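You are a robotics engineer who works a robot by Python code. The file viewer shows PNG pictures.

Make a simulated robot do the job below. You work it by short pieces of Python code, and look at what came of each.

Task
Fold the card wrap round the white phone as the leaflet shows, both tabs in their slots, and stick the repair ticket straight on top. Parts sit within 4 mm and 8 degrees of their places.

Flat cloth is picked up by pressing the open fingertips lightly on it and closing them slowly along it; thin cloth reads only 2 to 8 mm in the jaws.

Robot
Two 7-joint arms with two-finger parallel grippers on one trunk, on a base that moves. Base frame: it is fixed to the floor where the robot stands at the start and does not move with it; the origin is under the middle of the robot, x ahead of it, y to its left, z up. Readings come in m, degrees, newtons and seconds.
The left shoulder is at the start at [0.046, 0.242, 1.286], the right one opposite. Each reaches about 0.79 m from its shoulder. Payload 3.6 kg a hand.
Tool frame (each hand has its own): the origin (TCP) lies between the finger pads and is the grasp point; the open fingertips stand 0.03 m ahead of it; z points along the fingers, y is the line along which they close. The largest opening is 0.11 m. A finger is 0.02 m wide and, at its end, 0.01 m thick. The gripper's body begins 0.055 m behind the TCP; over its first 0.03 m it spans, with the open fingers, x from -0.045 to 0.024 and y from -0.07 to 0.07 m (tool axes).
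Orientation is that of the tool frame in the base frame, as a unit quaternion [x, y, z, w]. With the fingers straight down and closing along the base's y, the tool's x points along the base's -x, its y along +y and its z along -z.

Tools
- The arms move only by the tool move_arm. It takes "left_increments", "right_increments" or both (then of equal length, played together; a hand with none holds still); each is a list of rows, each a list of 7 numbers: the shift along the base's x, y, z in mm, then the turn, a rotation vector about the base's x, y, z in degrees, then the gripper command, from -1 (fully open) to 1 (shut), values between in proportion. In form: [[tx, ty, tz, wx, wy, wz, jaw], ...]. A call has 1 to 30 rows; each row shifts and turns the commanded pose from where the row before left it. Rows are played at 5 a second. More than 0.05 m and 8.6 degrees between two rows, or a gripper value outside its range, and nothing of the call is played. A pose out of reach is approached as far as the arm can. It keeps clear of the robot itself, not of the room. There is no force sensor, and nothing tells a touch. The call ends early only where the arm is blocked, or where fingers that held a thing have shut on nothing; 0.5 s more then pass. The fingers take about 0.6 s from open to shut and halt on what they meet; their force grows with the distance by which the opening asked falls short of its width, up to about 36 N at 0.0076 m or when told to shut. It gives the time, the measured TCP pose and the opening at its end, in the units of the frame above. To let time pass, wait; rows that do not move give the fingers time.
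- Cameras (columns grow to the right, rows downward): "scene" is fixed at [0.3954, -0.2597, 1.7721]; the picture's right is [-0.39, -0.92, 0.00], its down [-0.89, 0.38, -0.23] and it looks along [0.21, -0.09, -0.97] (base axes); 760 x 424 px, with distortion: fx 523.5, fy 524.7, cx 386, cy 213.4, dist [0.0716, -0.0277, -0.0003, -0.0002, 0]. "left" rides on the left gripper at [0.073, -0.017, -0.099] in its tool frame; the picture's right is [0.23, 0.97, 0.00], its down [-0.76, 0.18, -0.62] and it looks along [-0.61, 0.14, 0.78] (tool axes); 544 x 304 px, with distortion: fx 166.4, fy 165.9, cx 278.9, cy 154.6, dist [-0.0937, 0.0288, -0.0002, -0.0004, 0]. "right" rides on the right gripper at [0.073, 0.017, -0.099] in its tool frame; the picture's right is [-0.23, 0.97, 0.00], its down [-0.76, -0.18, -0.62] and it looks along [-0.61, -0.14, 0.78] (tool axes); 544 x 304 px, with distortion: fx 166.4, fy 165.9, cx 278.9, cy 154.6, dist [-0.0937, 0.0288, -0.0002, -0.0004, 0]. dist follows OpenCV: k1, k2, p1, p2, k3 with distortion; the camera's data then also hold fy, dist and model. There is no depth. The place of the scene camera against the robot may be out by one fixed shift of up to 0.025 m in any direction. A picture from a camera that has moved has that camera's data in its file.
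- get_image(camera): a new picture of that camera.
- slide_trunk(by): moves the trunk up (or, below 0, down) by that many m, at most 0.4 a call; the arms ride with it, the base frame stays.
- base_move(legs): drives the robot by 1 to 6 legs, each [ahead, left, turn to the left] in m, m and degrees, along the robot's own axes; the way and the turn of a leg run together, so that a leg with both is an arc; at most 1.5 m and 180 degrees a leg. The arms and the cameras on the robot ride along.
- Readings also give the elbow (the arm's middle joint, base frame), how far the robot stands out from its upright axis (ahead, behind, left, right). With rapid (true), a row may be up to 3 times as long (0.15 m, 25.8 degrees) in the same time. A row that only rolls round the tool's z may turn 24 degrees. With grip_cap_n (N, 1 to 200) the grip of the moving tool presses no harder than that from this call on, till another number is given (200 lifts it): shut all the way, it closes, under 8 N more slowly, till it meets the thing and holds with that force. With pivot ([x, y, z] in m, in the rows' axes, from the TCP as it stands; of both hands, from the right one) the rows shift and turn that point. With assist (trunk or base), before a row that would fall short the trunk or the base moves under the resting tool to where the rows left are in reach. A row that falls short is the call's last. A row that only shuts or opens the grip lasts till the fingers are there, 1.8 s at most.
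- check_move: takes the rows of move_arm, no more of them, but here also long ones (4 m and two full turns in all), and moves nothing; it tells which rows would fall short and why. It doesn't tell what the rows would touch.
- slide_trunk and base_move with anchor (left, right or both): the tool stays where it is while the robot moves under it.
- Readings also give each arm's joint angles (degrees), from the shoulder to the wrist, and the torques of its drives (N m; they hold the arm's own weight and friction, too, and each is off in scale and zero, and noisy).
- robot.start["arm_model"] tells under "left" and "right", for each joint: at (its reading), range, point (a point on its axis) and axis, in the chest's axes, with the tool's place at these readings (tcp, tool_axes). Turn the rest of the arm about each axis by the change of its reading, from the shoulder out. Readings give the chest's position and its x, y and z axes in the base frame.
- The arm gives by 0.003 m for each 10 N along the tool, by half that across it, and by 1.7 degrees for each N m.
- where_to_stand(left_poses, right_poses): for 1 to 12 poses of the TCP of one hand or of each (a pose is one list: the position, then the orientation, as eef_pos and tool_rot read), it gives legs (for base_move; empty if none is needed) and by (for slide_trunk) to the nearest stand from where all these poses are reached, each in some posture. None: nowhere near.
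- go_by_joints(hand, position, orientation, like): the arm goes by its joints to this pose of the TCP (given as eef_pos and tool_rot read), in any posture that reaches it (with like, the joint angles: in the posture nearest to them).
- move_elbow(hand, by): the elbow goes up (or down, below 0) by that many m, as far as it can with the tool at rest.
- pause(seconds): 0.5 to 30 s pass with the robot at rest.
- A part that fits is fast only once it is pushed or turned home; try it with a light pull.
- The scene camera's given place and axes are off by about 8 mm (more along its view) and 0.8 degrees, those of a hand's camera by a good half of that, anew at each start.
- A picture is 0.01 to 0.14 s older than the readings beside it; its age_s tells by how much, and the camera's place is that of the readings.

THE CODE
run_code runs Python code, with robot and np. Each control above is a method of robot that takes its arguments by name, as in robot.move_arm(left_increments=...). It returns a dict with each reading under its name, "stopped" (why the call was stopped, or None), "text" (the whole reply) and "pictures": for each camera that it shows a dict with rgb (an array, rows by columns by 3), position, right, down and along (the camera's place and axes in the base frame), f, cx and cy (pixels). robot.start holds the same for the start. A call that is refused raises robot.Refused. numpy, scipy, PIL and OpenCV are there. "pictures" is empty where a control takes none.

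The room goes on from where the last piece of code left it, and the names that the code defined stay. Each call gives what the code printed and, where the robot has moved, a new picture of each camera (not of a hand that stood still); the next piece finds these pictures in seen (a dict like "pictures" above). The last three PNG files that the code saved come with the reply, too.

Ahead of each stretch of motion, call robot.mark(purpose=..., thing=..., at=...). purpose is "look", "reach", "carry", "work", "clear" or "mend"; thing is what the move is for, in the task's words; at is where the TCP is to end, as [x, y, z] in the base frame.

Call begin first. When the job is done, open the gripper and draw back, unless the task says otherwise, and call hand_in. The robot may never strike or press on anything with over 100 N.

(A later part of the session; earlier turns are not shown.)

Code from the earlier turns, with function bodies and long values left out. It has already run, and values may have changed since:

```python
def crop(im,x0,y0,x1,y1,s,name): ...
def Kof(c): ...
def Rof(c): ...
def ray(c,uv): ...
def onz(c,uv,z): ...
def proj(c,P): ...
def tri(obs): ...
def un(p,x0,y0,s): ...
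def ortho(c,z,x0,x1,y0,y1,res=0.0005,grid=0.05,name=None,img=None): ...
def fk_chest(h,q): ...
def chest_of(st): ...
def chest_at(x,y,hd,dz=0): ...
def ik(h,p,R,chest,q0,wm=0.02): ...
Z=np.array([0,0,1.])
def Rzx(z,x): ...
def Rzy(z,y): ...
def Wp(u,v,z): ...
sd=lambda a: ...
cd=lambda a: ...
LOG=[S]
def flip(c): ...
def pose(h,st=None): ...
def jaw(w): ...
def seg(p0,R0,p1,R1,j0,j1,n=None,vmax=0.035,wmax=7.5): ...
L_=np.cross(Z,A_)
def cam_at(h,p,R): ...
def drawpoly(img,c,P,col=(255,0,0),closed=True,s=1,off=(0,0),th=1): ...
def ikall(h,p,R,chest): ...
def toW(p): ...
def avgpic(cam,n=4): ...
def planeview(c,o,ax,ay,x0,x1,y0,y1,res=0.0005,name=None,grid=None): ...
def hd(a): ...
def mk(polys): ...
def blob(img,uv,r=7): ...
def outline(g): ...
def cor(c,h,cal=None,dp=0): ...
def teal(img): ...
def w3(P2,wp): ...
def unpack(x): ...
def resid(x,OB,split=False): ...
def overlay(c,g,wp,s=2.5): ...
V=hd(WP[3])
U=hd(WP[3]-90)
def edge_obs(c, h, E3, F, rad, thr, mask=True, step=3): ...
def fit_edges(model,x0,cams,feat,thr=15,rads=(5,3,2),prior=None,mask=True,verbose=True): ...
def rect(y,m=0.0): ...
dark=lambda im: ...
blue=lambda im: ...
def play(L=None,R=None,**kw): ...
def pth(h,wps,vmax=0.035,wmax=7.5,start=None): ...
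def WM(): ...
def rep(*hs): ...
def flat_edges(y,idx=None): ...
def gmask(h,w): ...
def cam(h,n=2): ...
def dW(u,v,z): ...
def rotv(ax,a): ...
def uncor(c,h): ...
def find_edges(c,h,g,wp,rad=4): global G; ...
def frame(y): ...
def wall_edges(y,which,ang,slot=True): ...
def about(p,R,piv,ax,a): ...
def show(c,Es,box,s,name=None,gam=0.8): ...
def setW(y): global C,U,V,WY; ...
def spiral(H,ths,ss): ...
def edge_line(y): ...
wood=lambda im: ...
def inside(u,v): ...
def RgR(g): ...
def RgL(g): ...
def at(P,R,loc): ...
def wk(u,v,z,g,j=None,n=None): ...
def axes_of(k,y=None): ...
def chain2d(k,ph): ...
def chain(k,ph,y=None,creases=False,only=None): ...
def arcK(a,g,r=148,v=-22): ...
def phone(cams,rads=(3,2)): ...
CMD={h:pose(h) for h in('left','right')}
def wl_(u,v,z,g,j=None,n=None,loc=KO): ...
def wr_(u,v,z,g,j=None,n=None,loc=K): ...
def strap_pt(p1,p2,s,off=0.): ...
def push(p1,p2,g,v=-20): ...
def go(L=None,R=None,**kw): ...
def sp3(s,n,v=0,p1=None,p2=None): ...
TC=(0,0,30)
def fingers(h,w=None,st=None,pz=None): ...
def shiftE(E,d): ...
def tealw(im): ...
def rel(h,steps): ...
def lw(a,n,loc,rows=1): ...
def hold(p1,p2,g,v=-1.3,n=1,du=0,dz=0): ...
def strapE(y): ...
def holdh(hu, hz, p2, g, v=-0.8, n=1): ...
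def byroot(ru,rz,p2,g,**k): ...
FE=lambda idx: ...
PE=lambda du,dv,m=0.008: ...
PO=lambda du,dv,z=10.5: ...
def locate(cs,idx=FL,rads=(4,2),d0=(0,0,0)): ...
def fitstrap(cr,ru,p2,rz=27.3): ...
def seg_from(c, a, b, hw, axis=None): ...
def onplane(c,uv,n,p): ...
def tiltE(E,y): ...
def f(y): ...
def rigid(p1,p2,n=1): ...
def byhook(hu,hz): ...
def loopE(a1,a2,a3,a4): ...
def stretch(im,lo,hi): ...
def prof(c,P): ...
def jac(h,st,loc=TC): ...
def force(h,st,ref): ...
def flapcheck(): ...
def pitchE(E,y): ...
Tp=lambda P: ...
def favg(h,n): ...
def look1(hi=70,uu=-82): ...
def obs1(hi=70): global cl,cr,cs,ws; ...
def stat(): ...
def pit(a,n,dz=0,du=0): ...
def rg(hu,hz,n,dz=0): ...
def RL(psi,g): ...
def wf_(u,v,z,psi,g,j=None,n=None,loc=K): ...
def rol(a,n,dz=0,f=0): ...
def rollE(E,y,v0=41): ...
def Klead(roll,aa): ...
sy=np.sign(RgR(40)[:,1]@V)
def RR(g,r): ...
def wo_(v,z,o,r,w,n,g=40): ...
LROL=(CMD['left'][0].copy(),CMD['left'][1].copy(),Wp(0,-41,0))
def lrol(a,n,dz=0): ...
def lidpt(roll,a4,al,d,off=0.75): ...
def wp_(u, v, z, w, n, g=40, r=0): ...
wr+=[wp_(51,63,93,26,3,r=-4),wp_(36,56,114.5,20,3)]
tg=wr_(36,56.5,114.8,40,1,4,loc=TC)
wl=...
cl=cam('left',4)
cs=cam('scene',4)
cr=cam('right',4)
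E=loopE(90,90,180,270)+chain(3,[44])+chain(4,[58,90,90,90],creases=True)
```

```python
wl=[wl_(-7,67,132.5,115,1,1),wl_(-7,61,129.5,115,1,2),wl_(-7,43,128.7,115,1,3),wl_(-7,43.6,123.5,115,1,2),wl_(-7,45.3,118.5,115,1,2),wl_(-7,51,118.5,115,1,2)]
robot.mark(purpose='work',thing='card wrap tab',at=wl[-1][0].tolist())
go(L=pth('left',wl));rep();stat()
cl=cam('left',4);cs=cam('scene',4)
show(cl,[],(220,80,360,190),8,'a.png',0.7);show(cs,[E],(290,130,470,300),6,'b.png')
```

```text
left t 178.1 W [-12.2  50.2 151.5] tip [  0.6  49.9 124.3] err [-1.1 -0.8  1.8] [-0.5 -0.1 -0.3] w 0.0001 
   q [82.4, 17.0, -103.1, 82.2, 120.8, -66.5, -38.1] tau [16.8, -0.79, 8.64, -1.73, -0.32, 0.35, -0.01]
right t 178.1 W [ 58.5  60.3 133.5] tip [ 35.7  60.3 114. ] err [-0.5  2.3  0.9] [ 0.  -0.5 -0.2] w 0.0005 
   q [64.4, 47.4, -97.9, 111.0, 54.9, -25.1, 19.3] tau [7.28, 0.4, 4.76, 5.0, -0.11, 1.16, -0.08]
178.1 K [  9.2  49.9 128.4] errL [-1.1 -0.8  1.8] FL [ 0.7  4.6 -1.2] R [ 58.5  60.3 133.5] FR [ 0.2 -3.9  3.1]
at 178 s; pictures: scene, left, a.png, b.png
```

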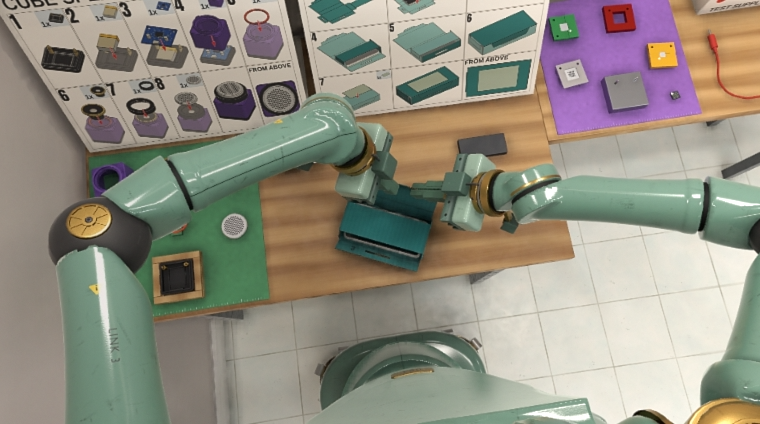

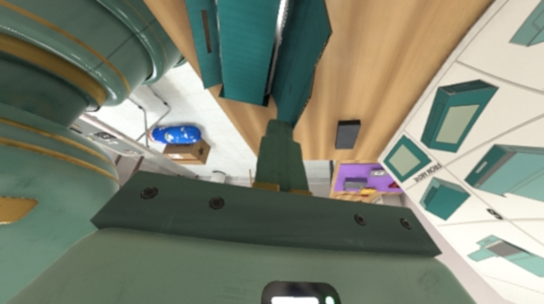

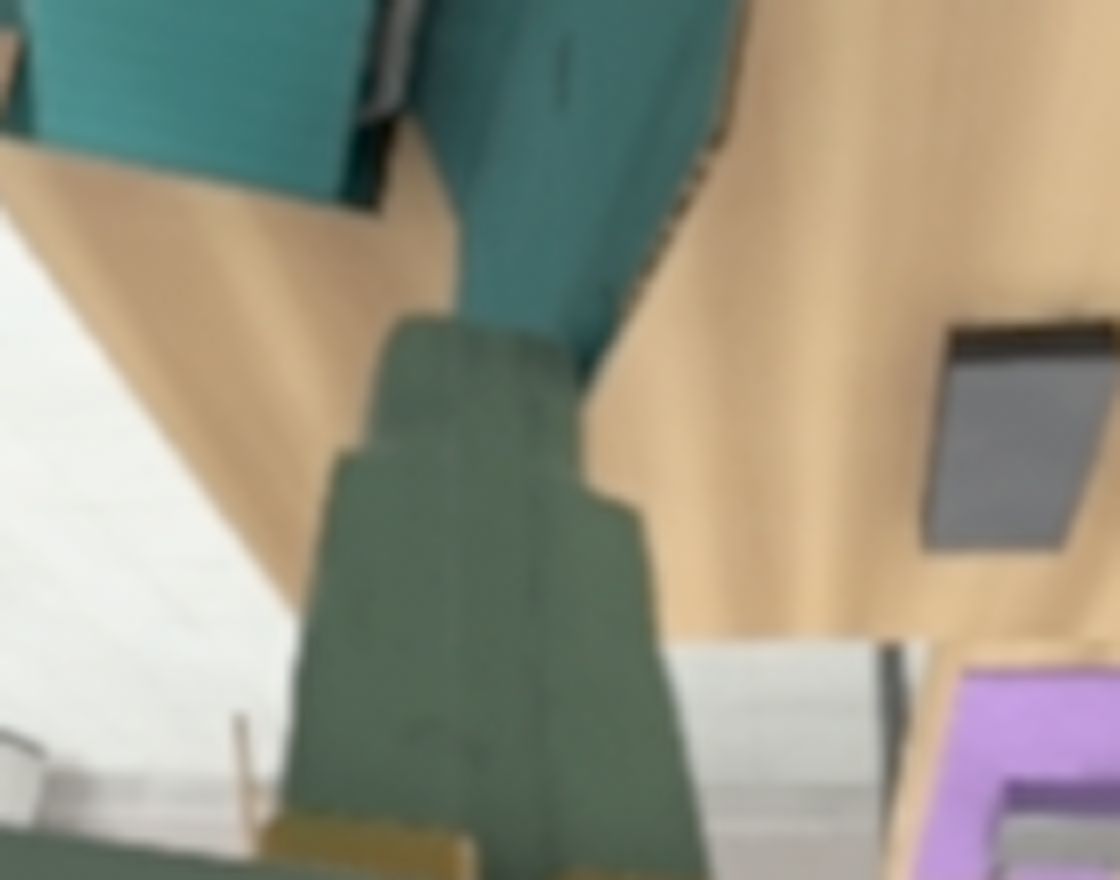

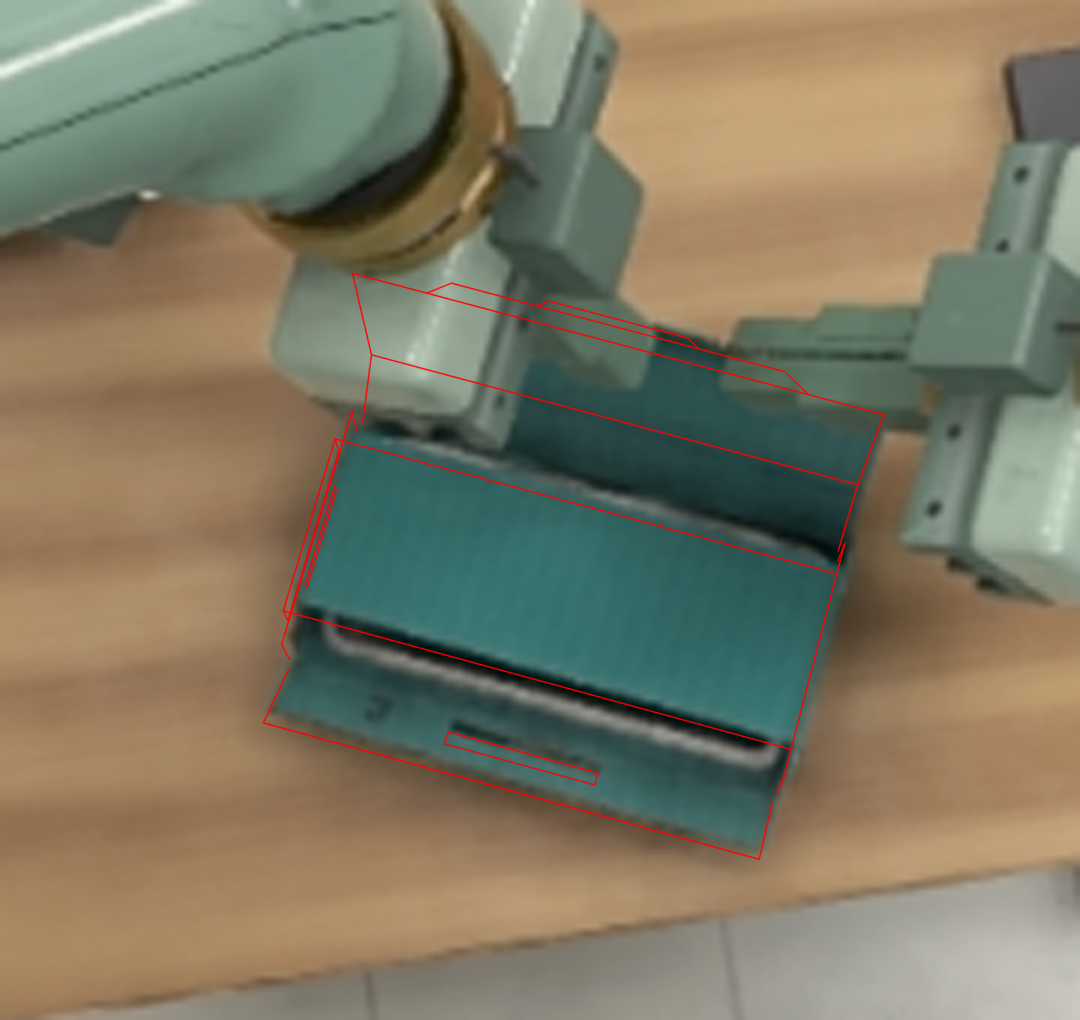

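```python
wl=[wl_(-10,37,119,115,1,2),wl_(-55,38,112,115,1,2,loc=TC),wl_(-92,42,98,115,1,2,loc=TC),wl_(-90,57,94,115,jaw(0.02),2,loc=TC),wl_(-63,57,89.5,115,None,2,loc=TC)]
robot.mark(purpose='reach',thing='card wrap lid',at=wl[-1][0].tolist())
go(L=pth('left',wl));rep()
cl=cam('left',6);cs=cam('scene',6);cr=cam('right',4)
def boxE(y,a3=44): return shiftE(loopE(90,90,180,270),0,0) if False else chain(2,[90,180],y=np.r_[Wp(y[0],y[1],0)[:2],WY[2]+y[2]],creases=True,only=[1])+chain(3,[y[3]],y=np.r_[Wp(y[0],y[1],0)[:2],WY[2]+y[2]])[:3]
yb=fit_edges(boxE,np.array([1.5,2.5,0,44.]),[('scene',cs),('right',cr)],teal,rads=(3,2),prior=np.array([5,5,2,2.]));print(yb)
setW(np.r_[Wp(yb[0],yb[1],0)[:2],WY[2]+yb[2]])
E=loopE(90,90,180,270)+chain(3,[44])+chain(4,[63,90,90,175],creases=True)
show(cl,[E,fingers('left')],(170,0,380,200),5,'a.png',0.7);show(cs,[E],(290,130,470,300),6,'b.png')
planeview(cs,Wp(0,0,129),U,V,-0.05,0.06,0.035,0.075,0.0001,'c.png',0.005)
```

```text
left t 180.5 W [-75.7  58.8 117.8] tip [-63.   58.7  90.6] err [-0.1  1.8  1.1] [-0.3 -0.1 -0.1] w 0.0199 
   q [78.1, 20.7, -101.4, 73.4, 123.9, -68.9, -50.6] tau [16.3, 0.44, 7.01, 0.37, 0.16, -0.12, 0.09]
right t 180.5 W [ 58.9  56.5 134.2] tip [ 36.   56.4 114.8] err [-0.1 -1.5  1.6] [-0.1 -0.2  0.3] w 0.0004 
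   q [64.6, 47.3, -98.2, 111.2, 55.2, -24.8, 18.8] tau [7.8, 2.74, 4.87, 2.93, -0.29, 0.75, -0.05]
[(63, 0.63), (71, 0.41)]
[ 1.1819  1.9981  0.1658 49.0454]
at 181 s; pictures: scene, left, a.png, b.png, c.png
```

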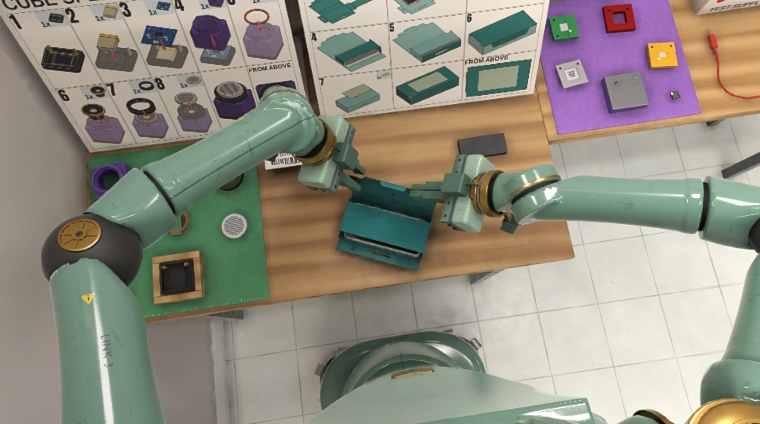

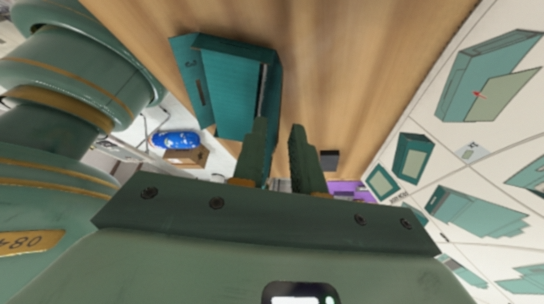

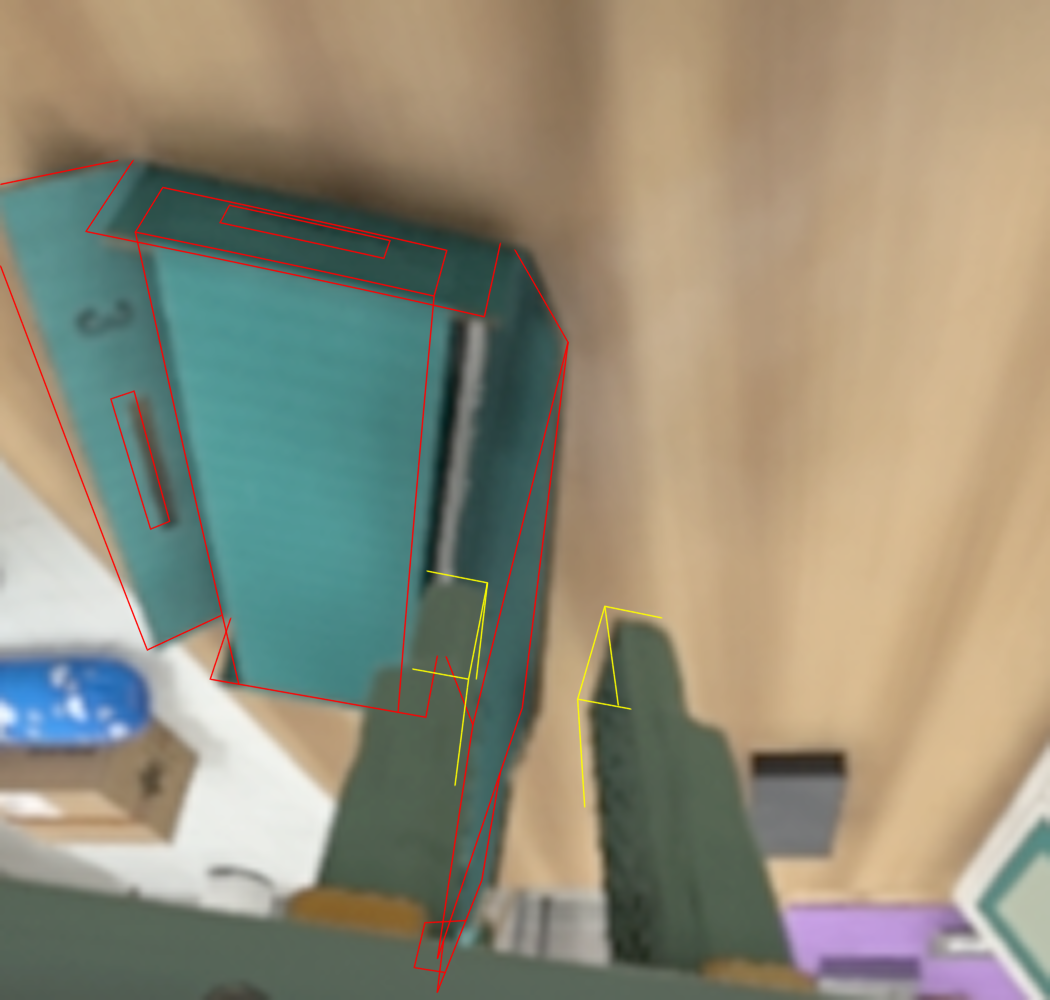

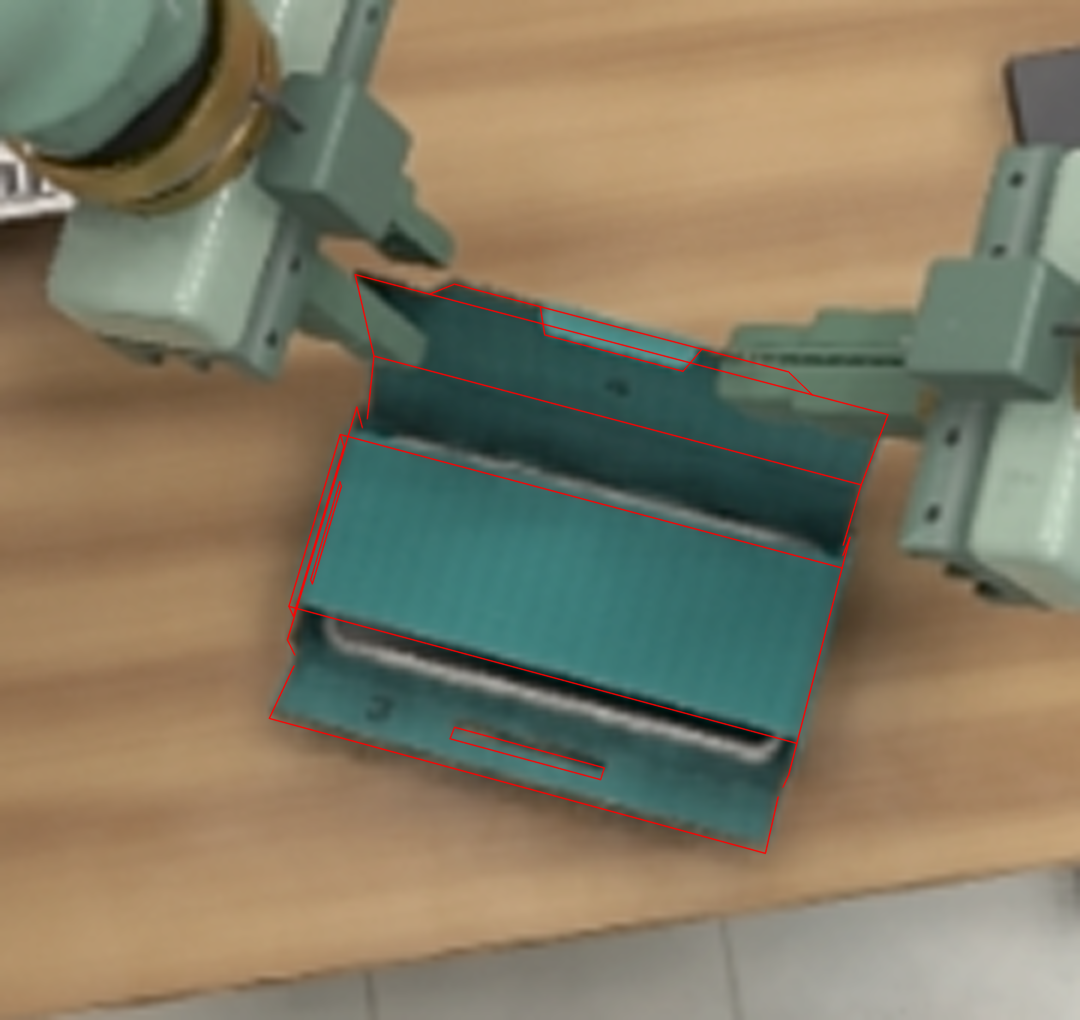

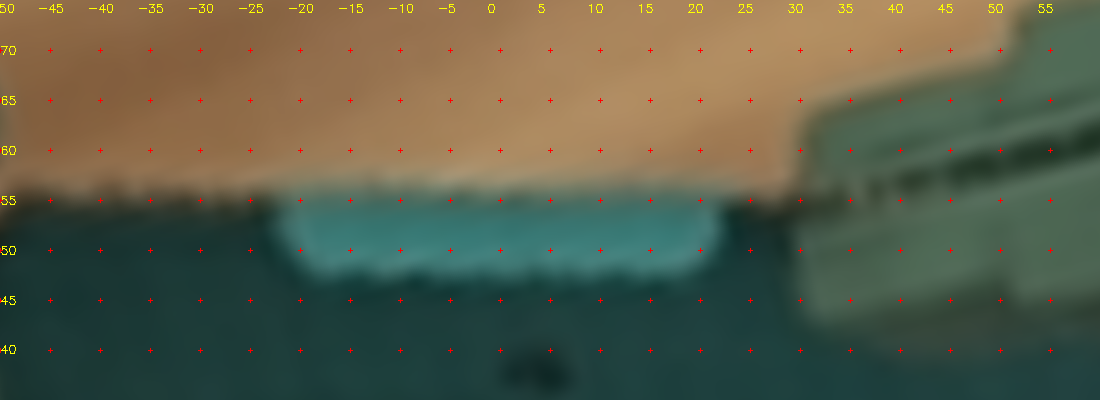

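```python
go(L=rel('left',[(0,-1,0,3,1),(0,0,0,1,1)]));print(LOG[-1]['left_grip_width']);REFT=LOG[-1]
def we_(u,v,z,w,n,g=40):   # far finger's inner bottom corner
    R=RgR(g);return (at(Wp(u,v,z-1.3),R,(9.5,sy*w/2,30)),R,jaw(w/1000),n)
wr=[we_(41,58.5,110,16,2),we_(10,59,123,24,2),we_(-10,57,125,24,2),we_(-10,49.4,123.8,24,2),we_(-10,44,119.3,24,2),we_(-10,40,114.3,24,2),we_(-10,32.5,112.5,24,2),we_(-10,32,105,24,2),we_(-10,34.5,99,24,2),we_(-10,40,96,24,2)]
robot.mark(purpose='work',thing='card wrap lid',at=wr[-1][0].tolist())
go(R=pth('right',wr));rep();stat()
cl=cam('left',4);cs=cam('scene',4);cr=cam('right',4)
E=loopE(90,90,180,270)+chain(3,[46])+chain(4,[63,90,240,328],creases=True)
show(cr,[E,fingers('right')],(190,70,370,210),6,'c.png',0.7);show(cl,[E],(170,0,380,200),5,'a.png',0.7);show(cs,[E],(290,130,470,300),6,'b.png')
```

```text
0.0006
left t 186.7 W [-77.2  56.  117.8] tip [-64.5  55.9  90.6] err [-0.5  1.8  1.1] [-0.2 -0.2  0.1] w 0.0006 
   q [78.1, 20.9, -101.3, 73.8, 123.6, -68.8, -50.3] tau [16.29, -0.28, 7.18, 1.04, 0.29, -0.43, -0.07]
right t 186.7 W [  5.9  27.5 122.6] tip [-17.   27.3 103.2] err [-1.  -0.5  1.3] [-0.2 -0.2  0.3] w 0.023 
   q [58.8, 37.9, -93.2, 107.9, 48.2, -31.9, 27.4] tau [8.94, 3.07, 5.2, 2.1, -0.41, 0.47, -0.03]
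186.7 K [-55.9  55.9  94.7] errL [-0.5  1.8  1.1] FL [ 0.4 -3.3  2.5] R [  5.9  27.5 122.6] FR [0.1 2.1 0.3]
at 187 s; pictures: scene, right, left, c.png, a.png, b.png
```

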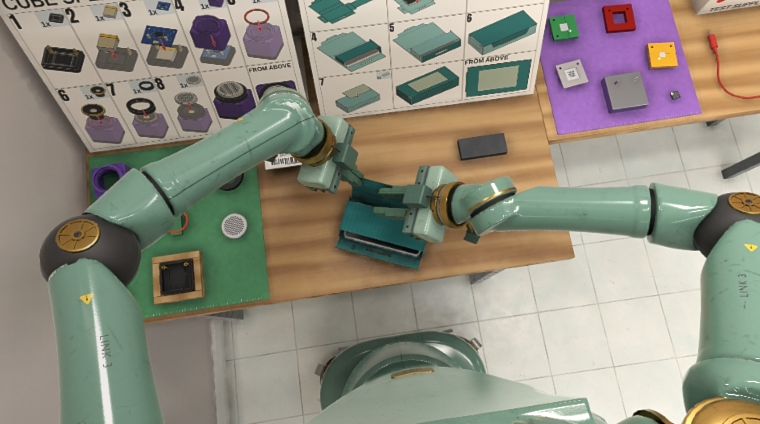

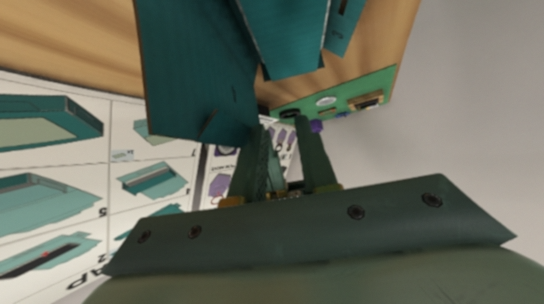

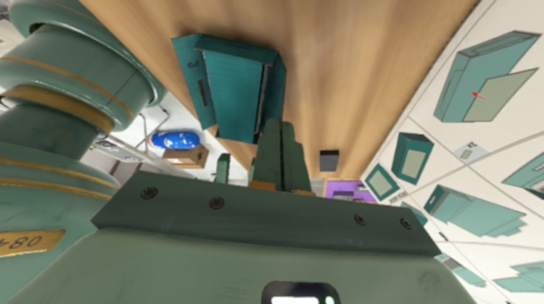

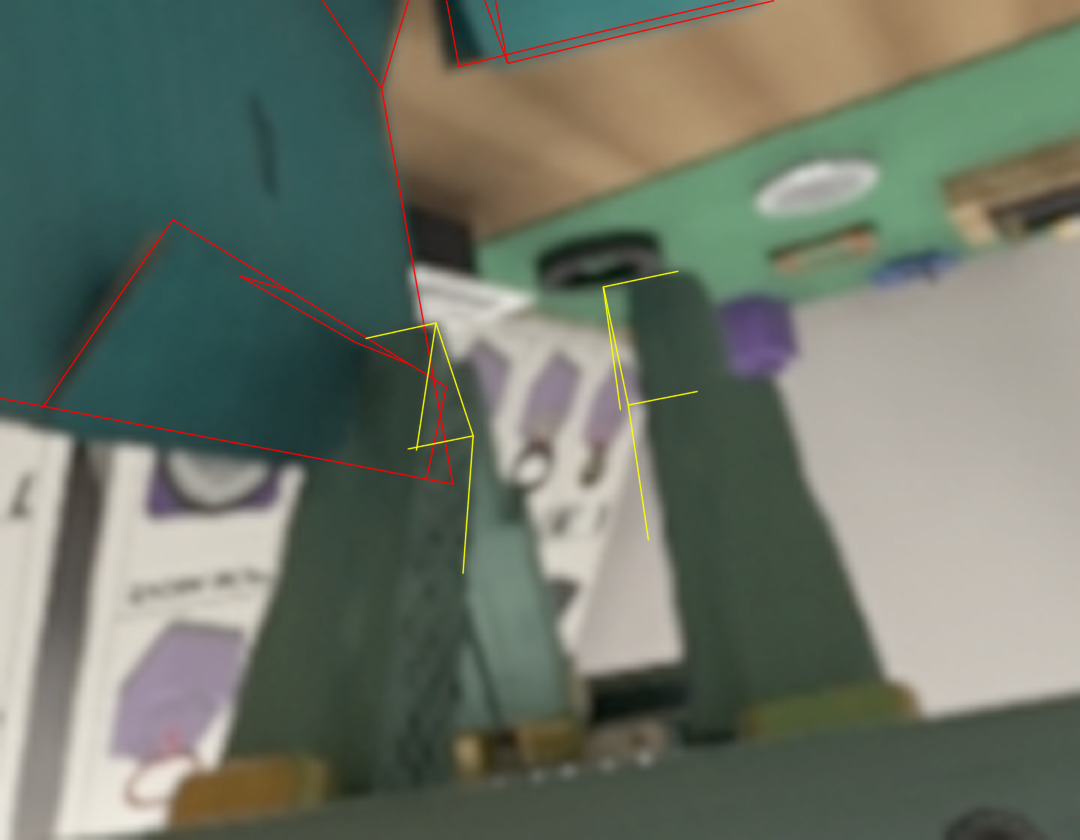

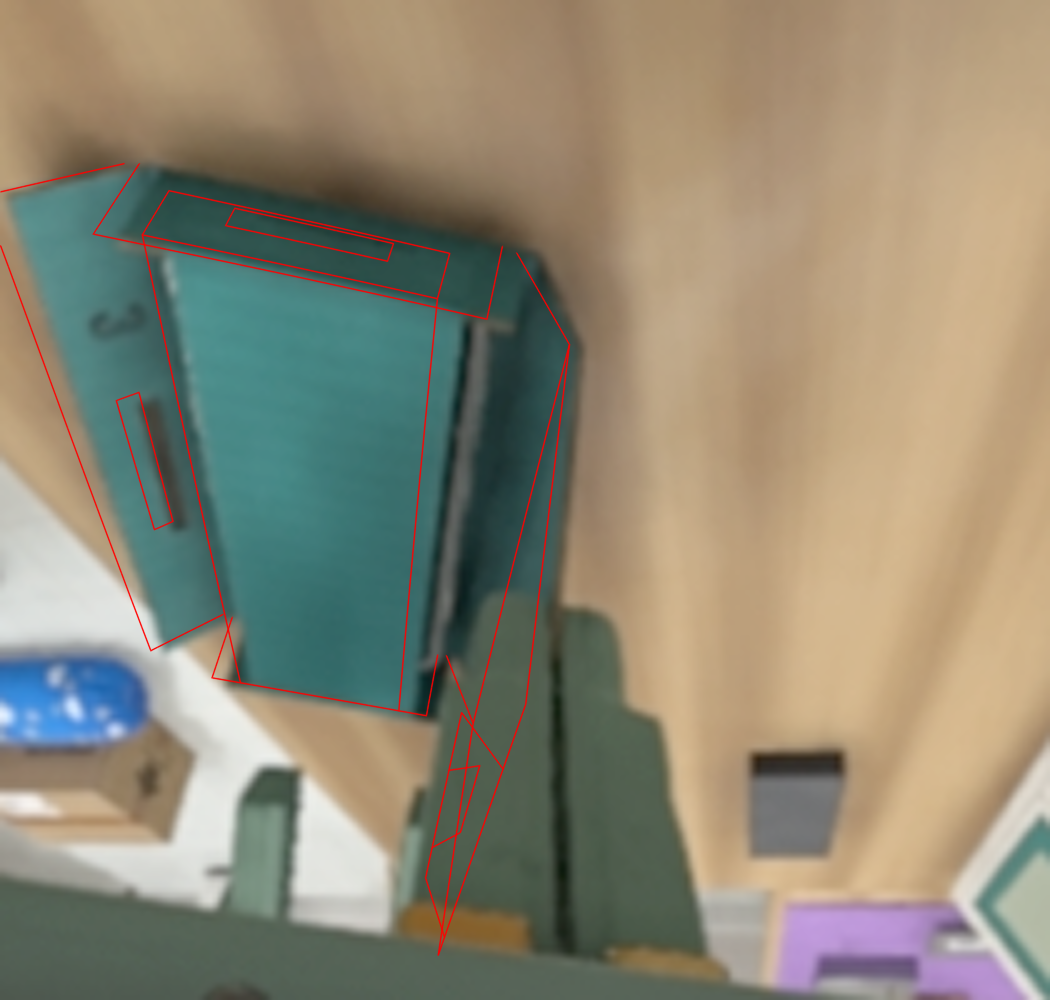

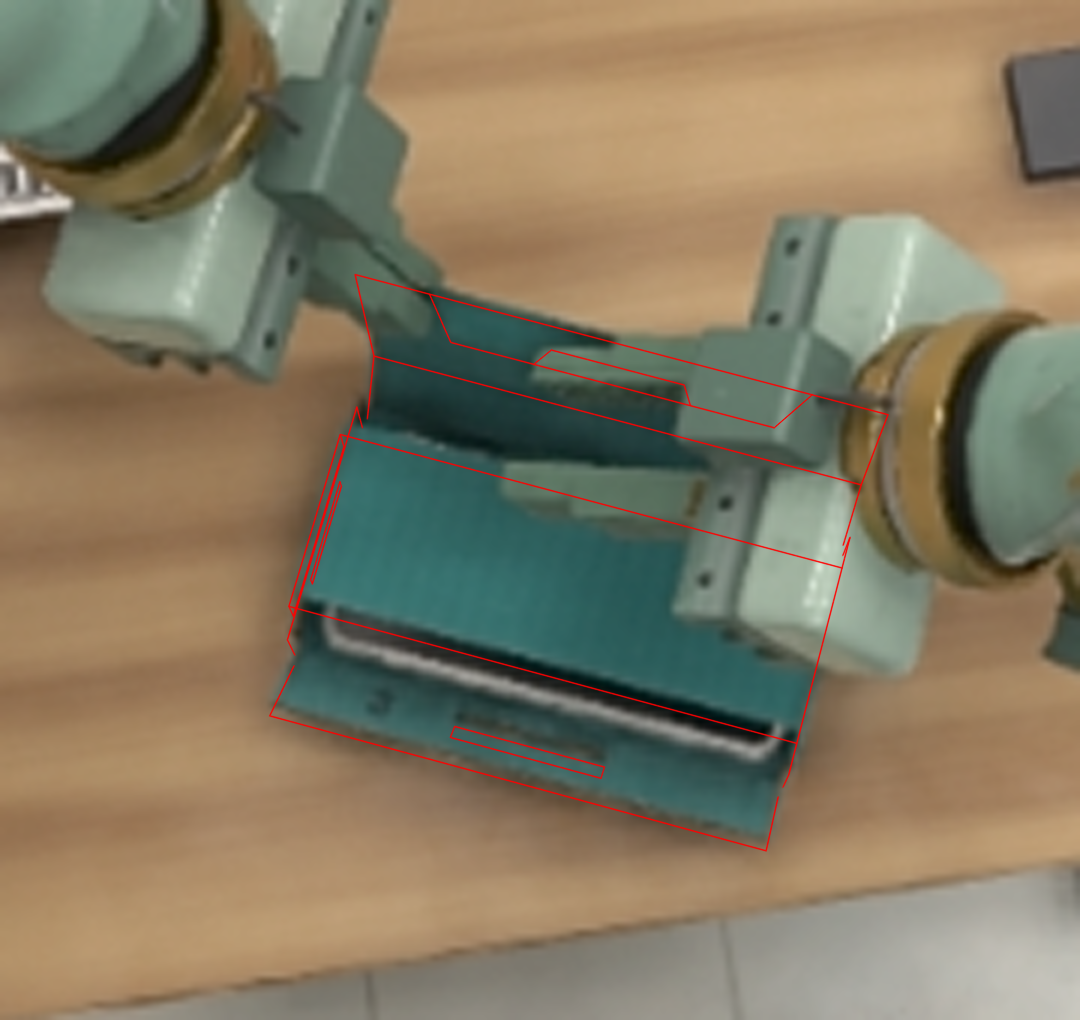

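```python
wr=[we_(-4,23,97,24,2),wr_(55,2,78,43,jaw(0.04),3,loc=TC),wr_(99,-7,42,46,jaw(0.085),3,loc=TC),wr_(95,-7,15,48,-1,3)]
robot.mark(purpose='reach',thing='card wrap wall 3',at=wr[-1][0].tolist())
go(R=pth('right',wr));rep()
cl=cam('left',4);cs=cam('scene',6);cr=cam('right',6)
E=loopE(90,90,180,270)+chain(3,[46])+chain(4,[63,90,162,245],creases=True)
planeview(cr,Wp(77.8,0,0),V,Z,-0.08,0.08,-0.01,0.06,0.00012,'c.png',0.01);planeview(cl,Wp(-77.8,0,0),V,Z,-0.08,0.08,-0.01,0.06,0.00012,'a.png',0.01);show(cs,[E],(290,130,470,300),6,'b.png')
```

```text
left t 189.3 W [-77.   55.6 117.9] tip [-64.2  55.5  90.7] err [-0.3  1.4  1.2] [-0.2 -0.2  0.1] w 0.0006 
   q [78.1, 21.0, -101.3, 73.9, 123.6, -68.8, -50.3] tau [16.68, -0.1, 7.53, -0.52, 0.22, -0.22, 0.0]
right t 189.3 W [121.7  -8.6  33.2] tip [101.7  -8.6  10.8] err [-0.5 -1.6  2.3] [ 0.2 -0.3  0.1] w 0.1099 
   q [45.6, 49.6, -95.3, 110.5, 36.6, -28.1, 24.2] tau [5.86, 4.54, 3.88, 3.84, -0.21, 0.55, 0.06]
at 189 s; pictures: scene, right, c.png, a.png, b.png
```

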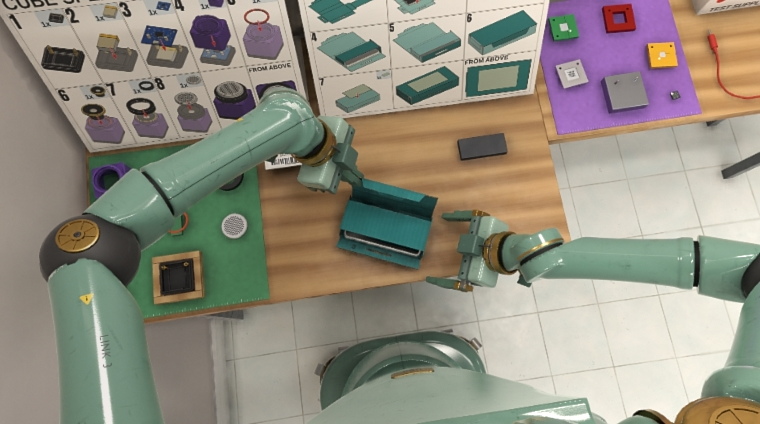

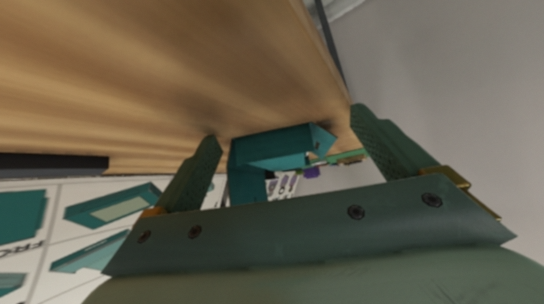

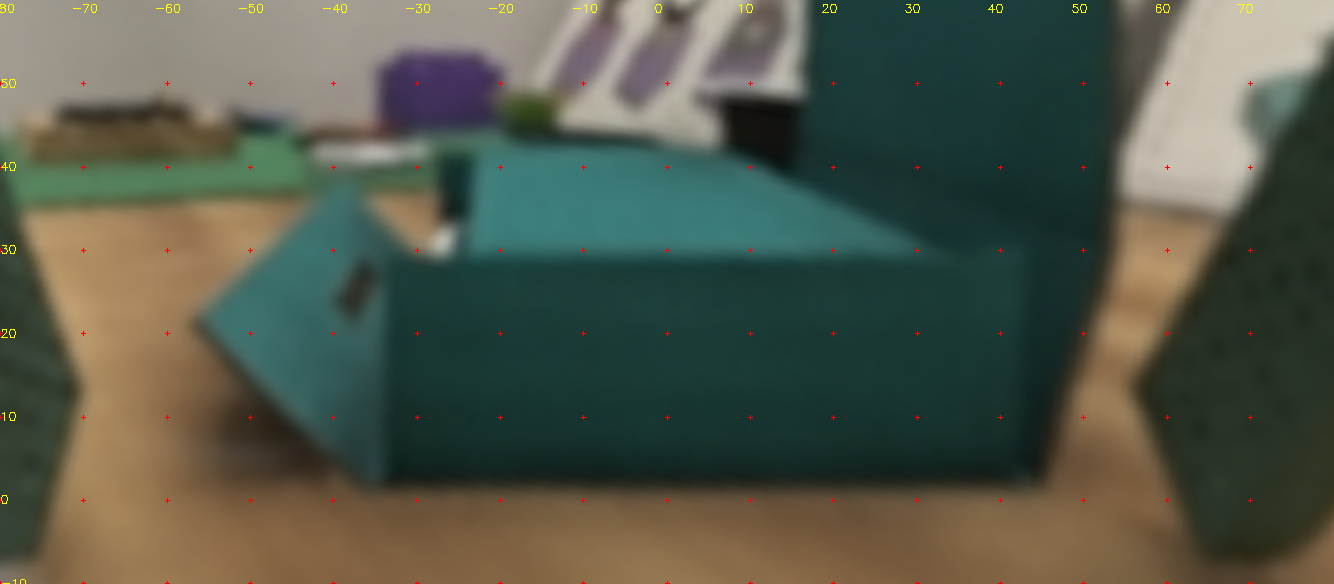

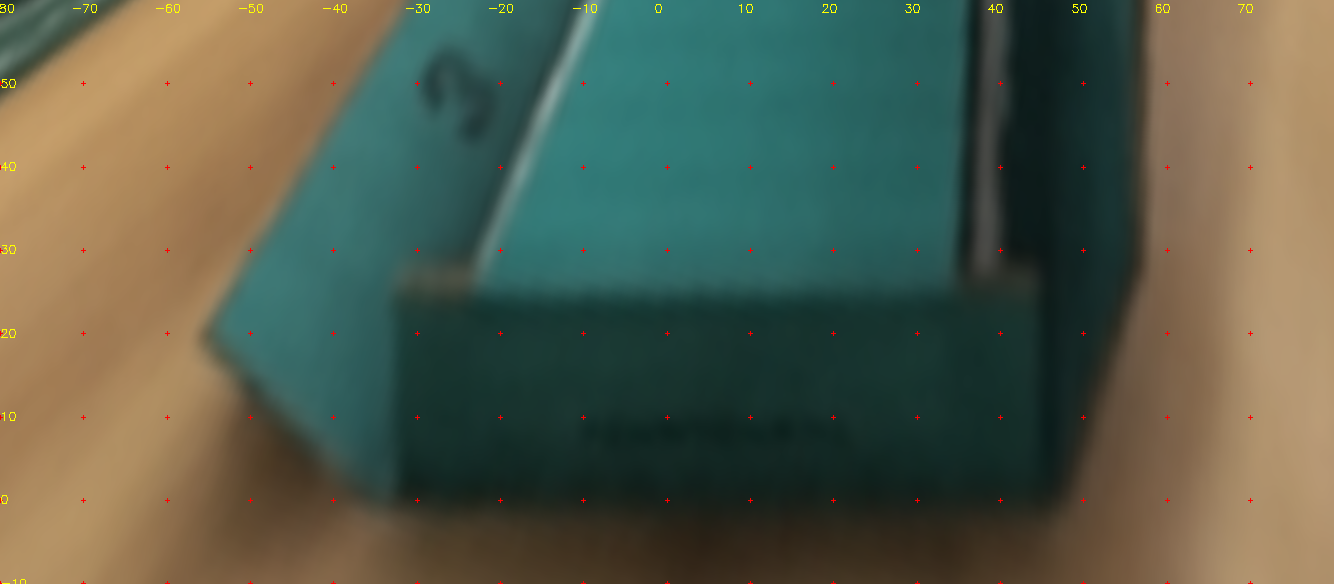

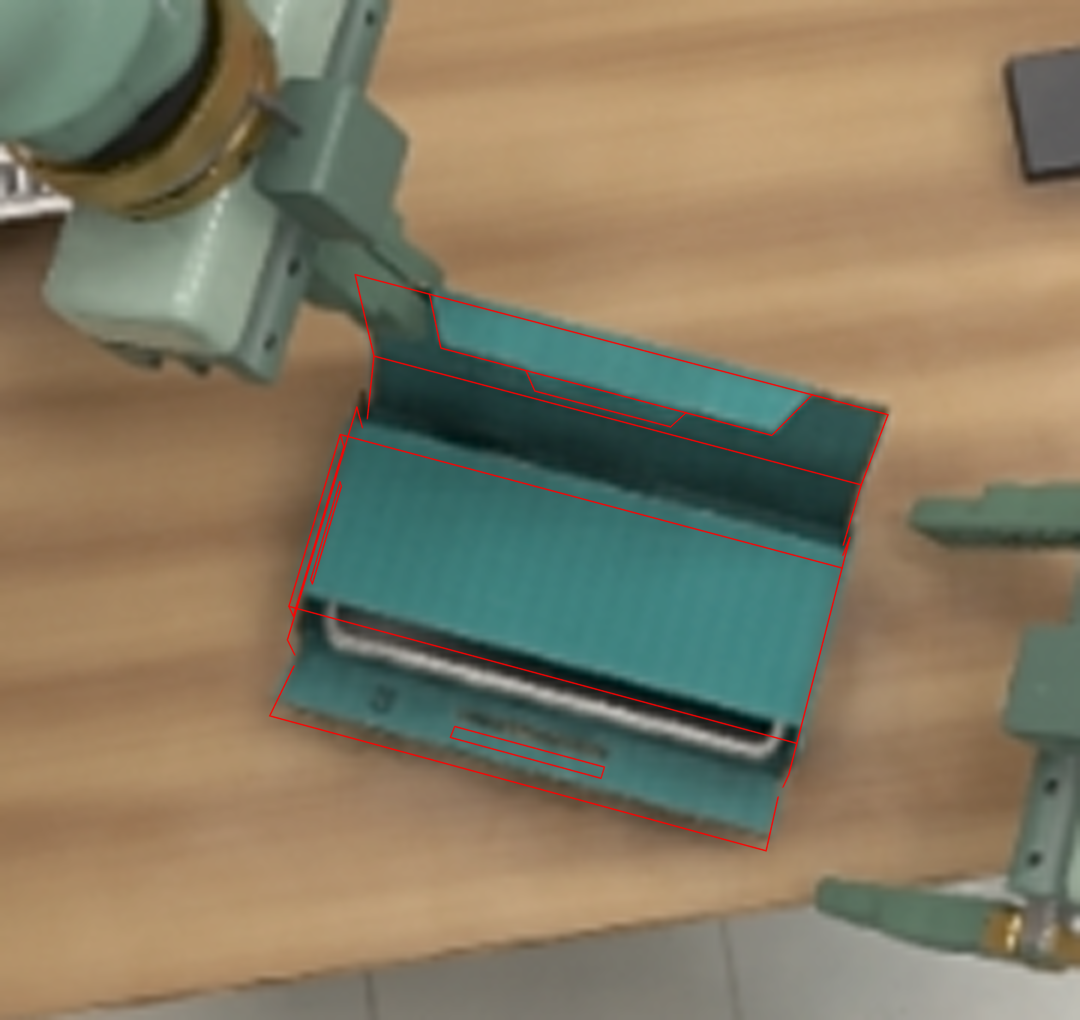

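```python
yb=fit_edges(boxE,np.array([0.3,4.7,0,46.]),[('scene',cs)],teal,rads=(2,2),prior=np.array([5,5,2,2.]));print(yb)
setW(np.r_[Wp(yb[0],4.75,0)[:2],WY[2]+yb[2]])
a=planeview(cs,Wp(0,0,9.5),U,V,-0.09,0.09,-0.07,0.045,0.00013,'a.png',0.01)
planeview(cs,Wp(0,0,28),U,V,-0.09,0.09,-0.07,0.045,0.00013,'b.png',0.01)
vs=np.arange(-46,-20,1.0);print(vs)
for u0 in(-50,0,50):
    P=np.array([[Wp(u,v,9.5) for u in np.arange(u0-10,u0+10)] for v in vs]);print(u0,prof(cs,P).mean(1)[:,0].round())
```

```text
[(65, 0.14)]
[ 0.8763  4.8554 -0.1199 45.8023]
[-46. -45. -44. -43. -42. -41. -40. -39. -38. -37. -36. -35. -34. -33. -32. -31. -30. -29. -28. -27. -26. -25. -24. -23. -22. -21.]
-50 [ 39.  39.  38.  35.  31.  28.  33.  47.  72. 101. 125. 131. 111.  81.  61.  52.  50.  48.  44.  39.  37.  43.  52.  55.  53.  49.]
0 [ 50.  47.  44.  40.  35.  31.  34.  48.  74. 107. 138. 146. 117.  73.  40.  25.  20.  16.  10.   6.  10.  26.  47.  58.  57.  53.]
50 [ 43.  42.  41.  39.  34.  30.  31.  44.  69. 103. 136. 149. 123.  77.  42.  25.  19.  15.   8.   3.   7.  21.  45.  59.  59.  55.]
at 189 s; pictures: a.png, b.png
```

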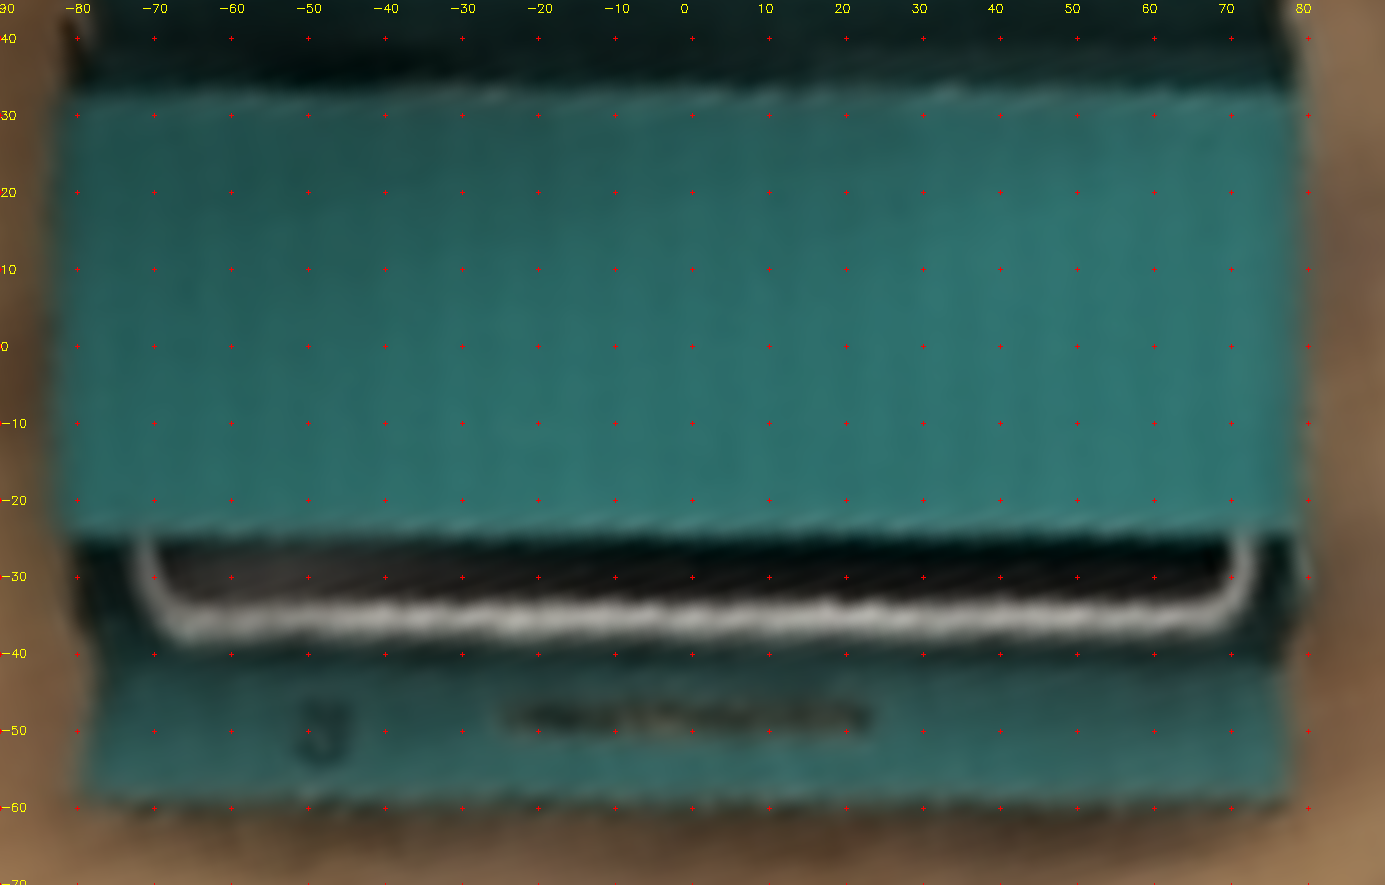

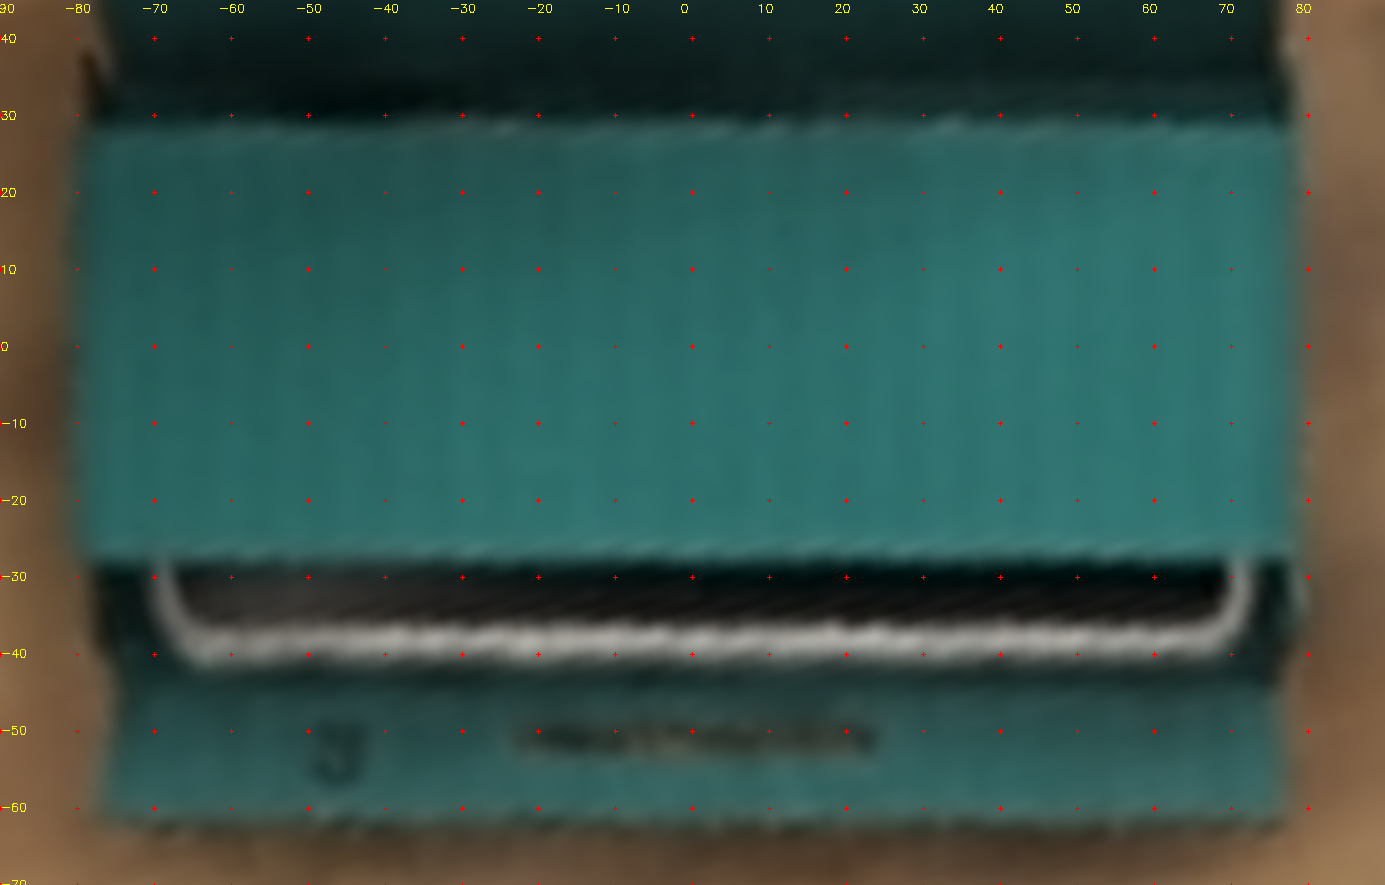

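```python
for uv in([218.,345],[226.,400]): print('wall lateral',onz(cs,np.array(uv),0.0).ravel()@L_)
LID=(CMD['left'][0].copy(),CMD['left'][1].copy(),Wp(41+30*cd(75),0,0.75+30*sd(75)),89.5)
def lid(a4,al,n,dz=0,j=None,du=0):
    p,R=about(LID[0],LID[1],LID[2],U,al-LID[3]);return (p+Wp(41*0+du,41+30*cd(a4),0.75+30*sd(a4)+dz)-LID[2],R,j,n)
LID=LID[:2]+(Wp(0,41+30*cd(75),0.75+30*sd(75)),89.5)
wl=[lid(75+14*min(1,k/6),89.5+58.5*k/9,1,-0.8) for k in range(1,10)]
rows=pth('left',wl);print(robot.check_move(left_increments=rows)['text'])
q=np.array(LOG[-1]['left_joint angles']);ch=chest_of(LOG[-1])
for w in wl[2::3]:
    q,e,el=ik('left',w[0],w[1],ch,q);print(toW(w[0]).round(),q.round(),round(el@L_,3))
```

```text
wall lateral 0.39934660680360407
wall lateral 0.38765075353048944
every row is in reach
[-78.  17. 112.] [  76.   34. -105.   98.   90.  -43.  -43.] 0.226
[-78. -13.  98.] [  64.   43. -102.  109.   41.  -29.  -25.] 0.268
[-78. -32.  76.] [ 39.  47. -85. 107. -14. -18.  -5.] 0.281
at 189 s; pictures: scene
```

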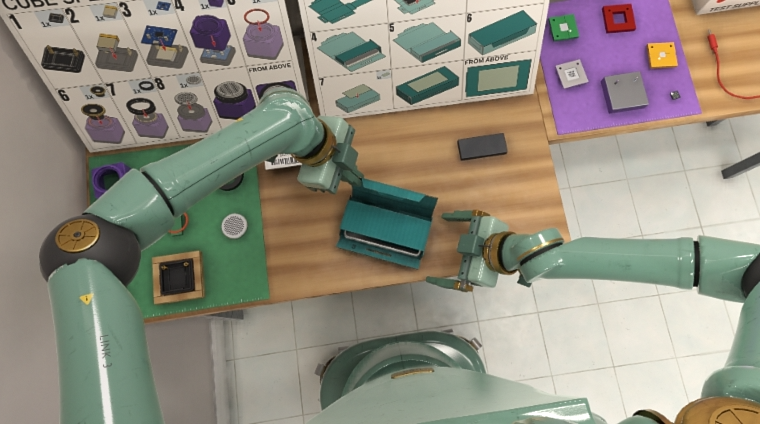

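```python
robot.mark(purpose='work',thing='card wrap lid',at=wl[-1][0].tolist())
go(L=rows);rep();print(np.array(LOG[-1]['left_elbow'])@L_)
cl=cam('left',4);cs=cam('scene',6);cr=cam('right',6)
E=loopE(90,90,180,270)+chain(3,[46])+chain(4,[89,148,220,303],creases=True)
def endview(name='c.png',u=77.8,z1=0.09):
    c2=dict(cr);c2['rgb']=(255*(np.clip(cr['rgb'],0,255)/255.)**0.65).astype(np.uint8)
    return planeview(c2,Wp(u,0,0),V,Z,-0.08,0.08,-0.01,z1,0.00012,name,0.01)
endview();show(cl,[E],(150,20,450,220),4,'a.png',0.7);show(cs,[E],(290,130,470,300),6,'b.png')
```

```text
left t 191.5 W [-79.5 -32.   78.3] tip [-66.8  -8.8  64.1] err [-1.8  0.4  2.5] [ 0.  -0.1  0.1] w 0.0004 
   q [29.9, 45.5, -73.5, 106.8, 6.8, -16.8, -31.5] tau [9.33, 3.1, 5.61, 3.3, -0.18, -0.01, -0.03]
right t 191.5 W [120.8 -13.1  32.9] tip [100.8 -13.1  10.5] err [-0.5 -1.6  2. ] [ 0.2 -0.3  0.1] w 0.1099 
   q [45.7, 49.5, -95.3, 110.4, 36.6, -28.1, 24.2] tau [5.64, 3.96, 4.02, 3.75, -0.28, 0.64, 0.06]
0.27898214683998035
at 192 s; pictures: scene, left, c.png, a.png, b.png
```

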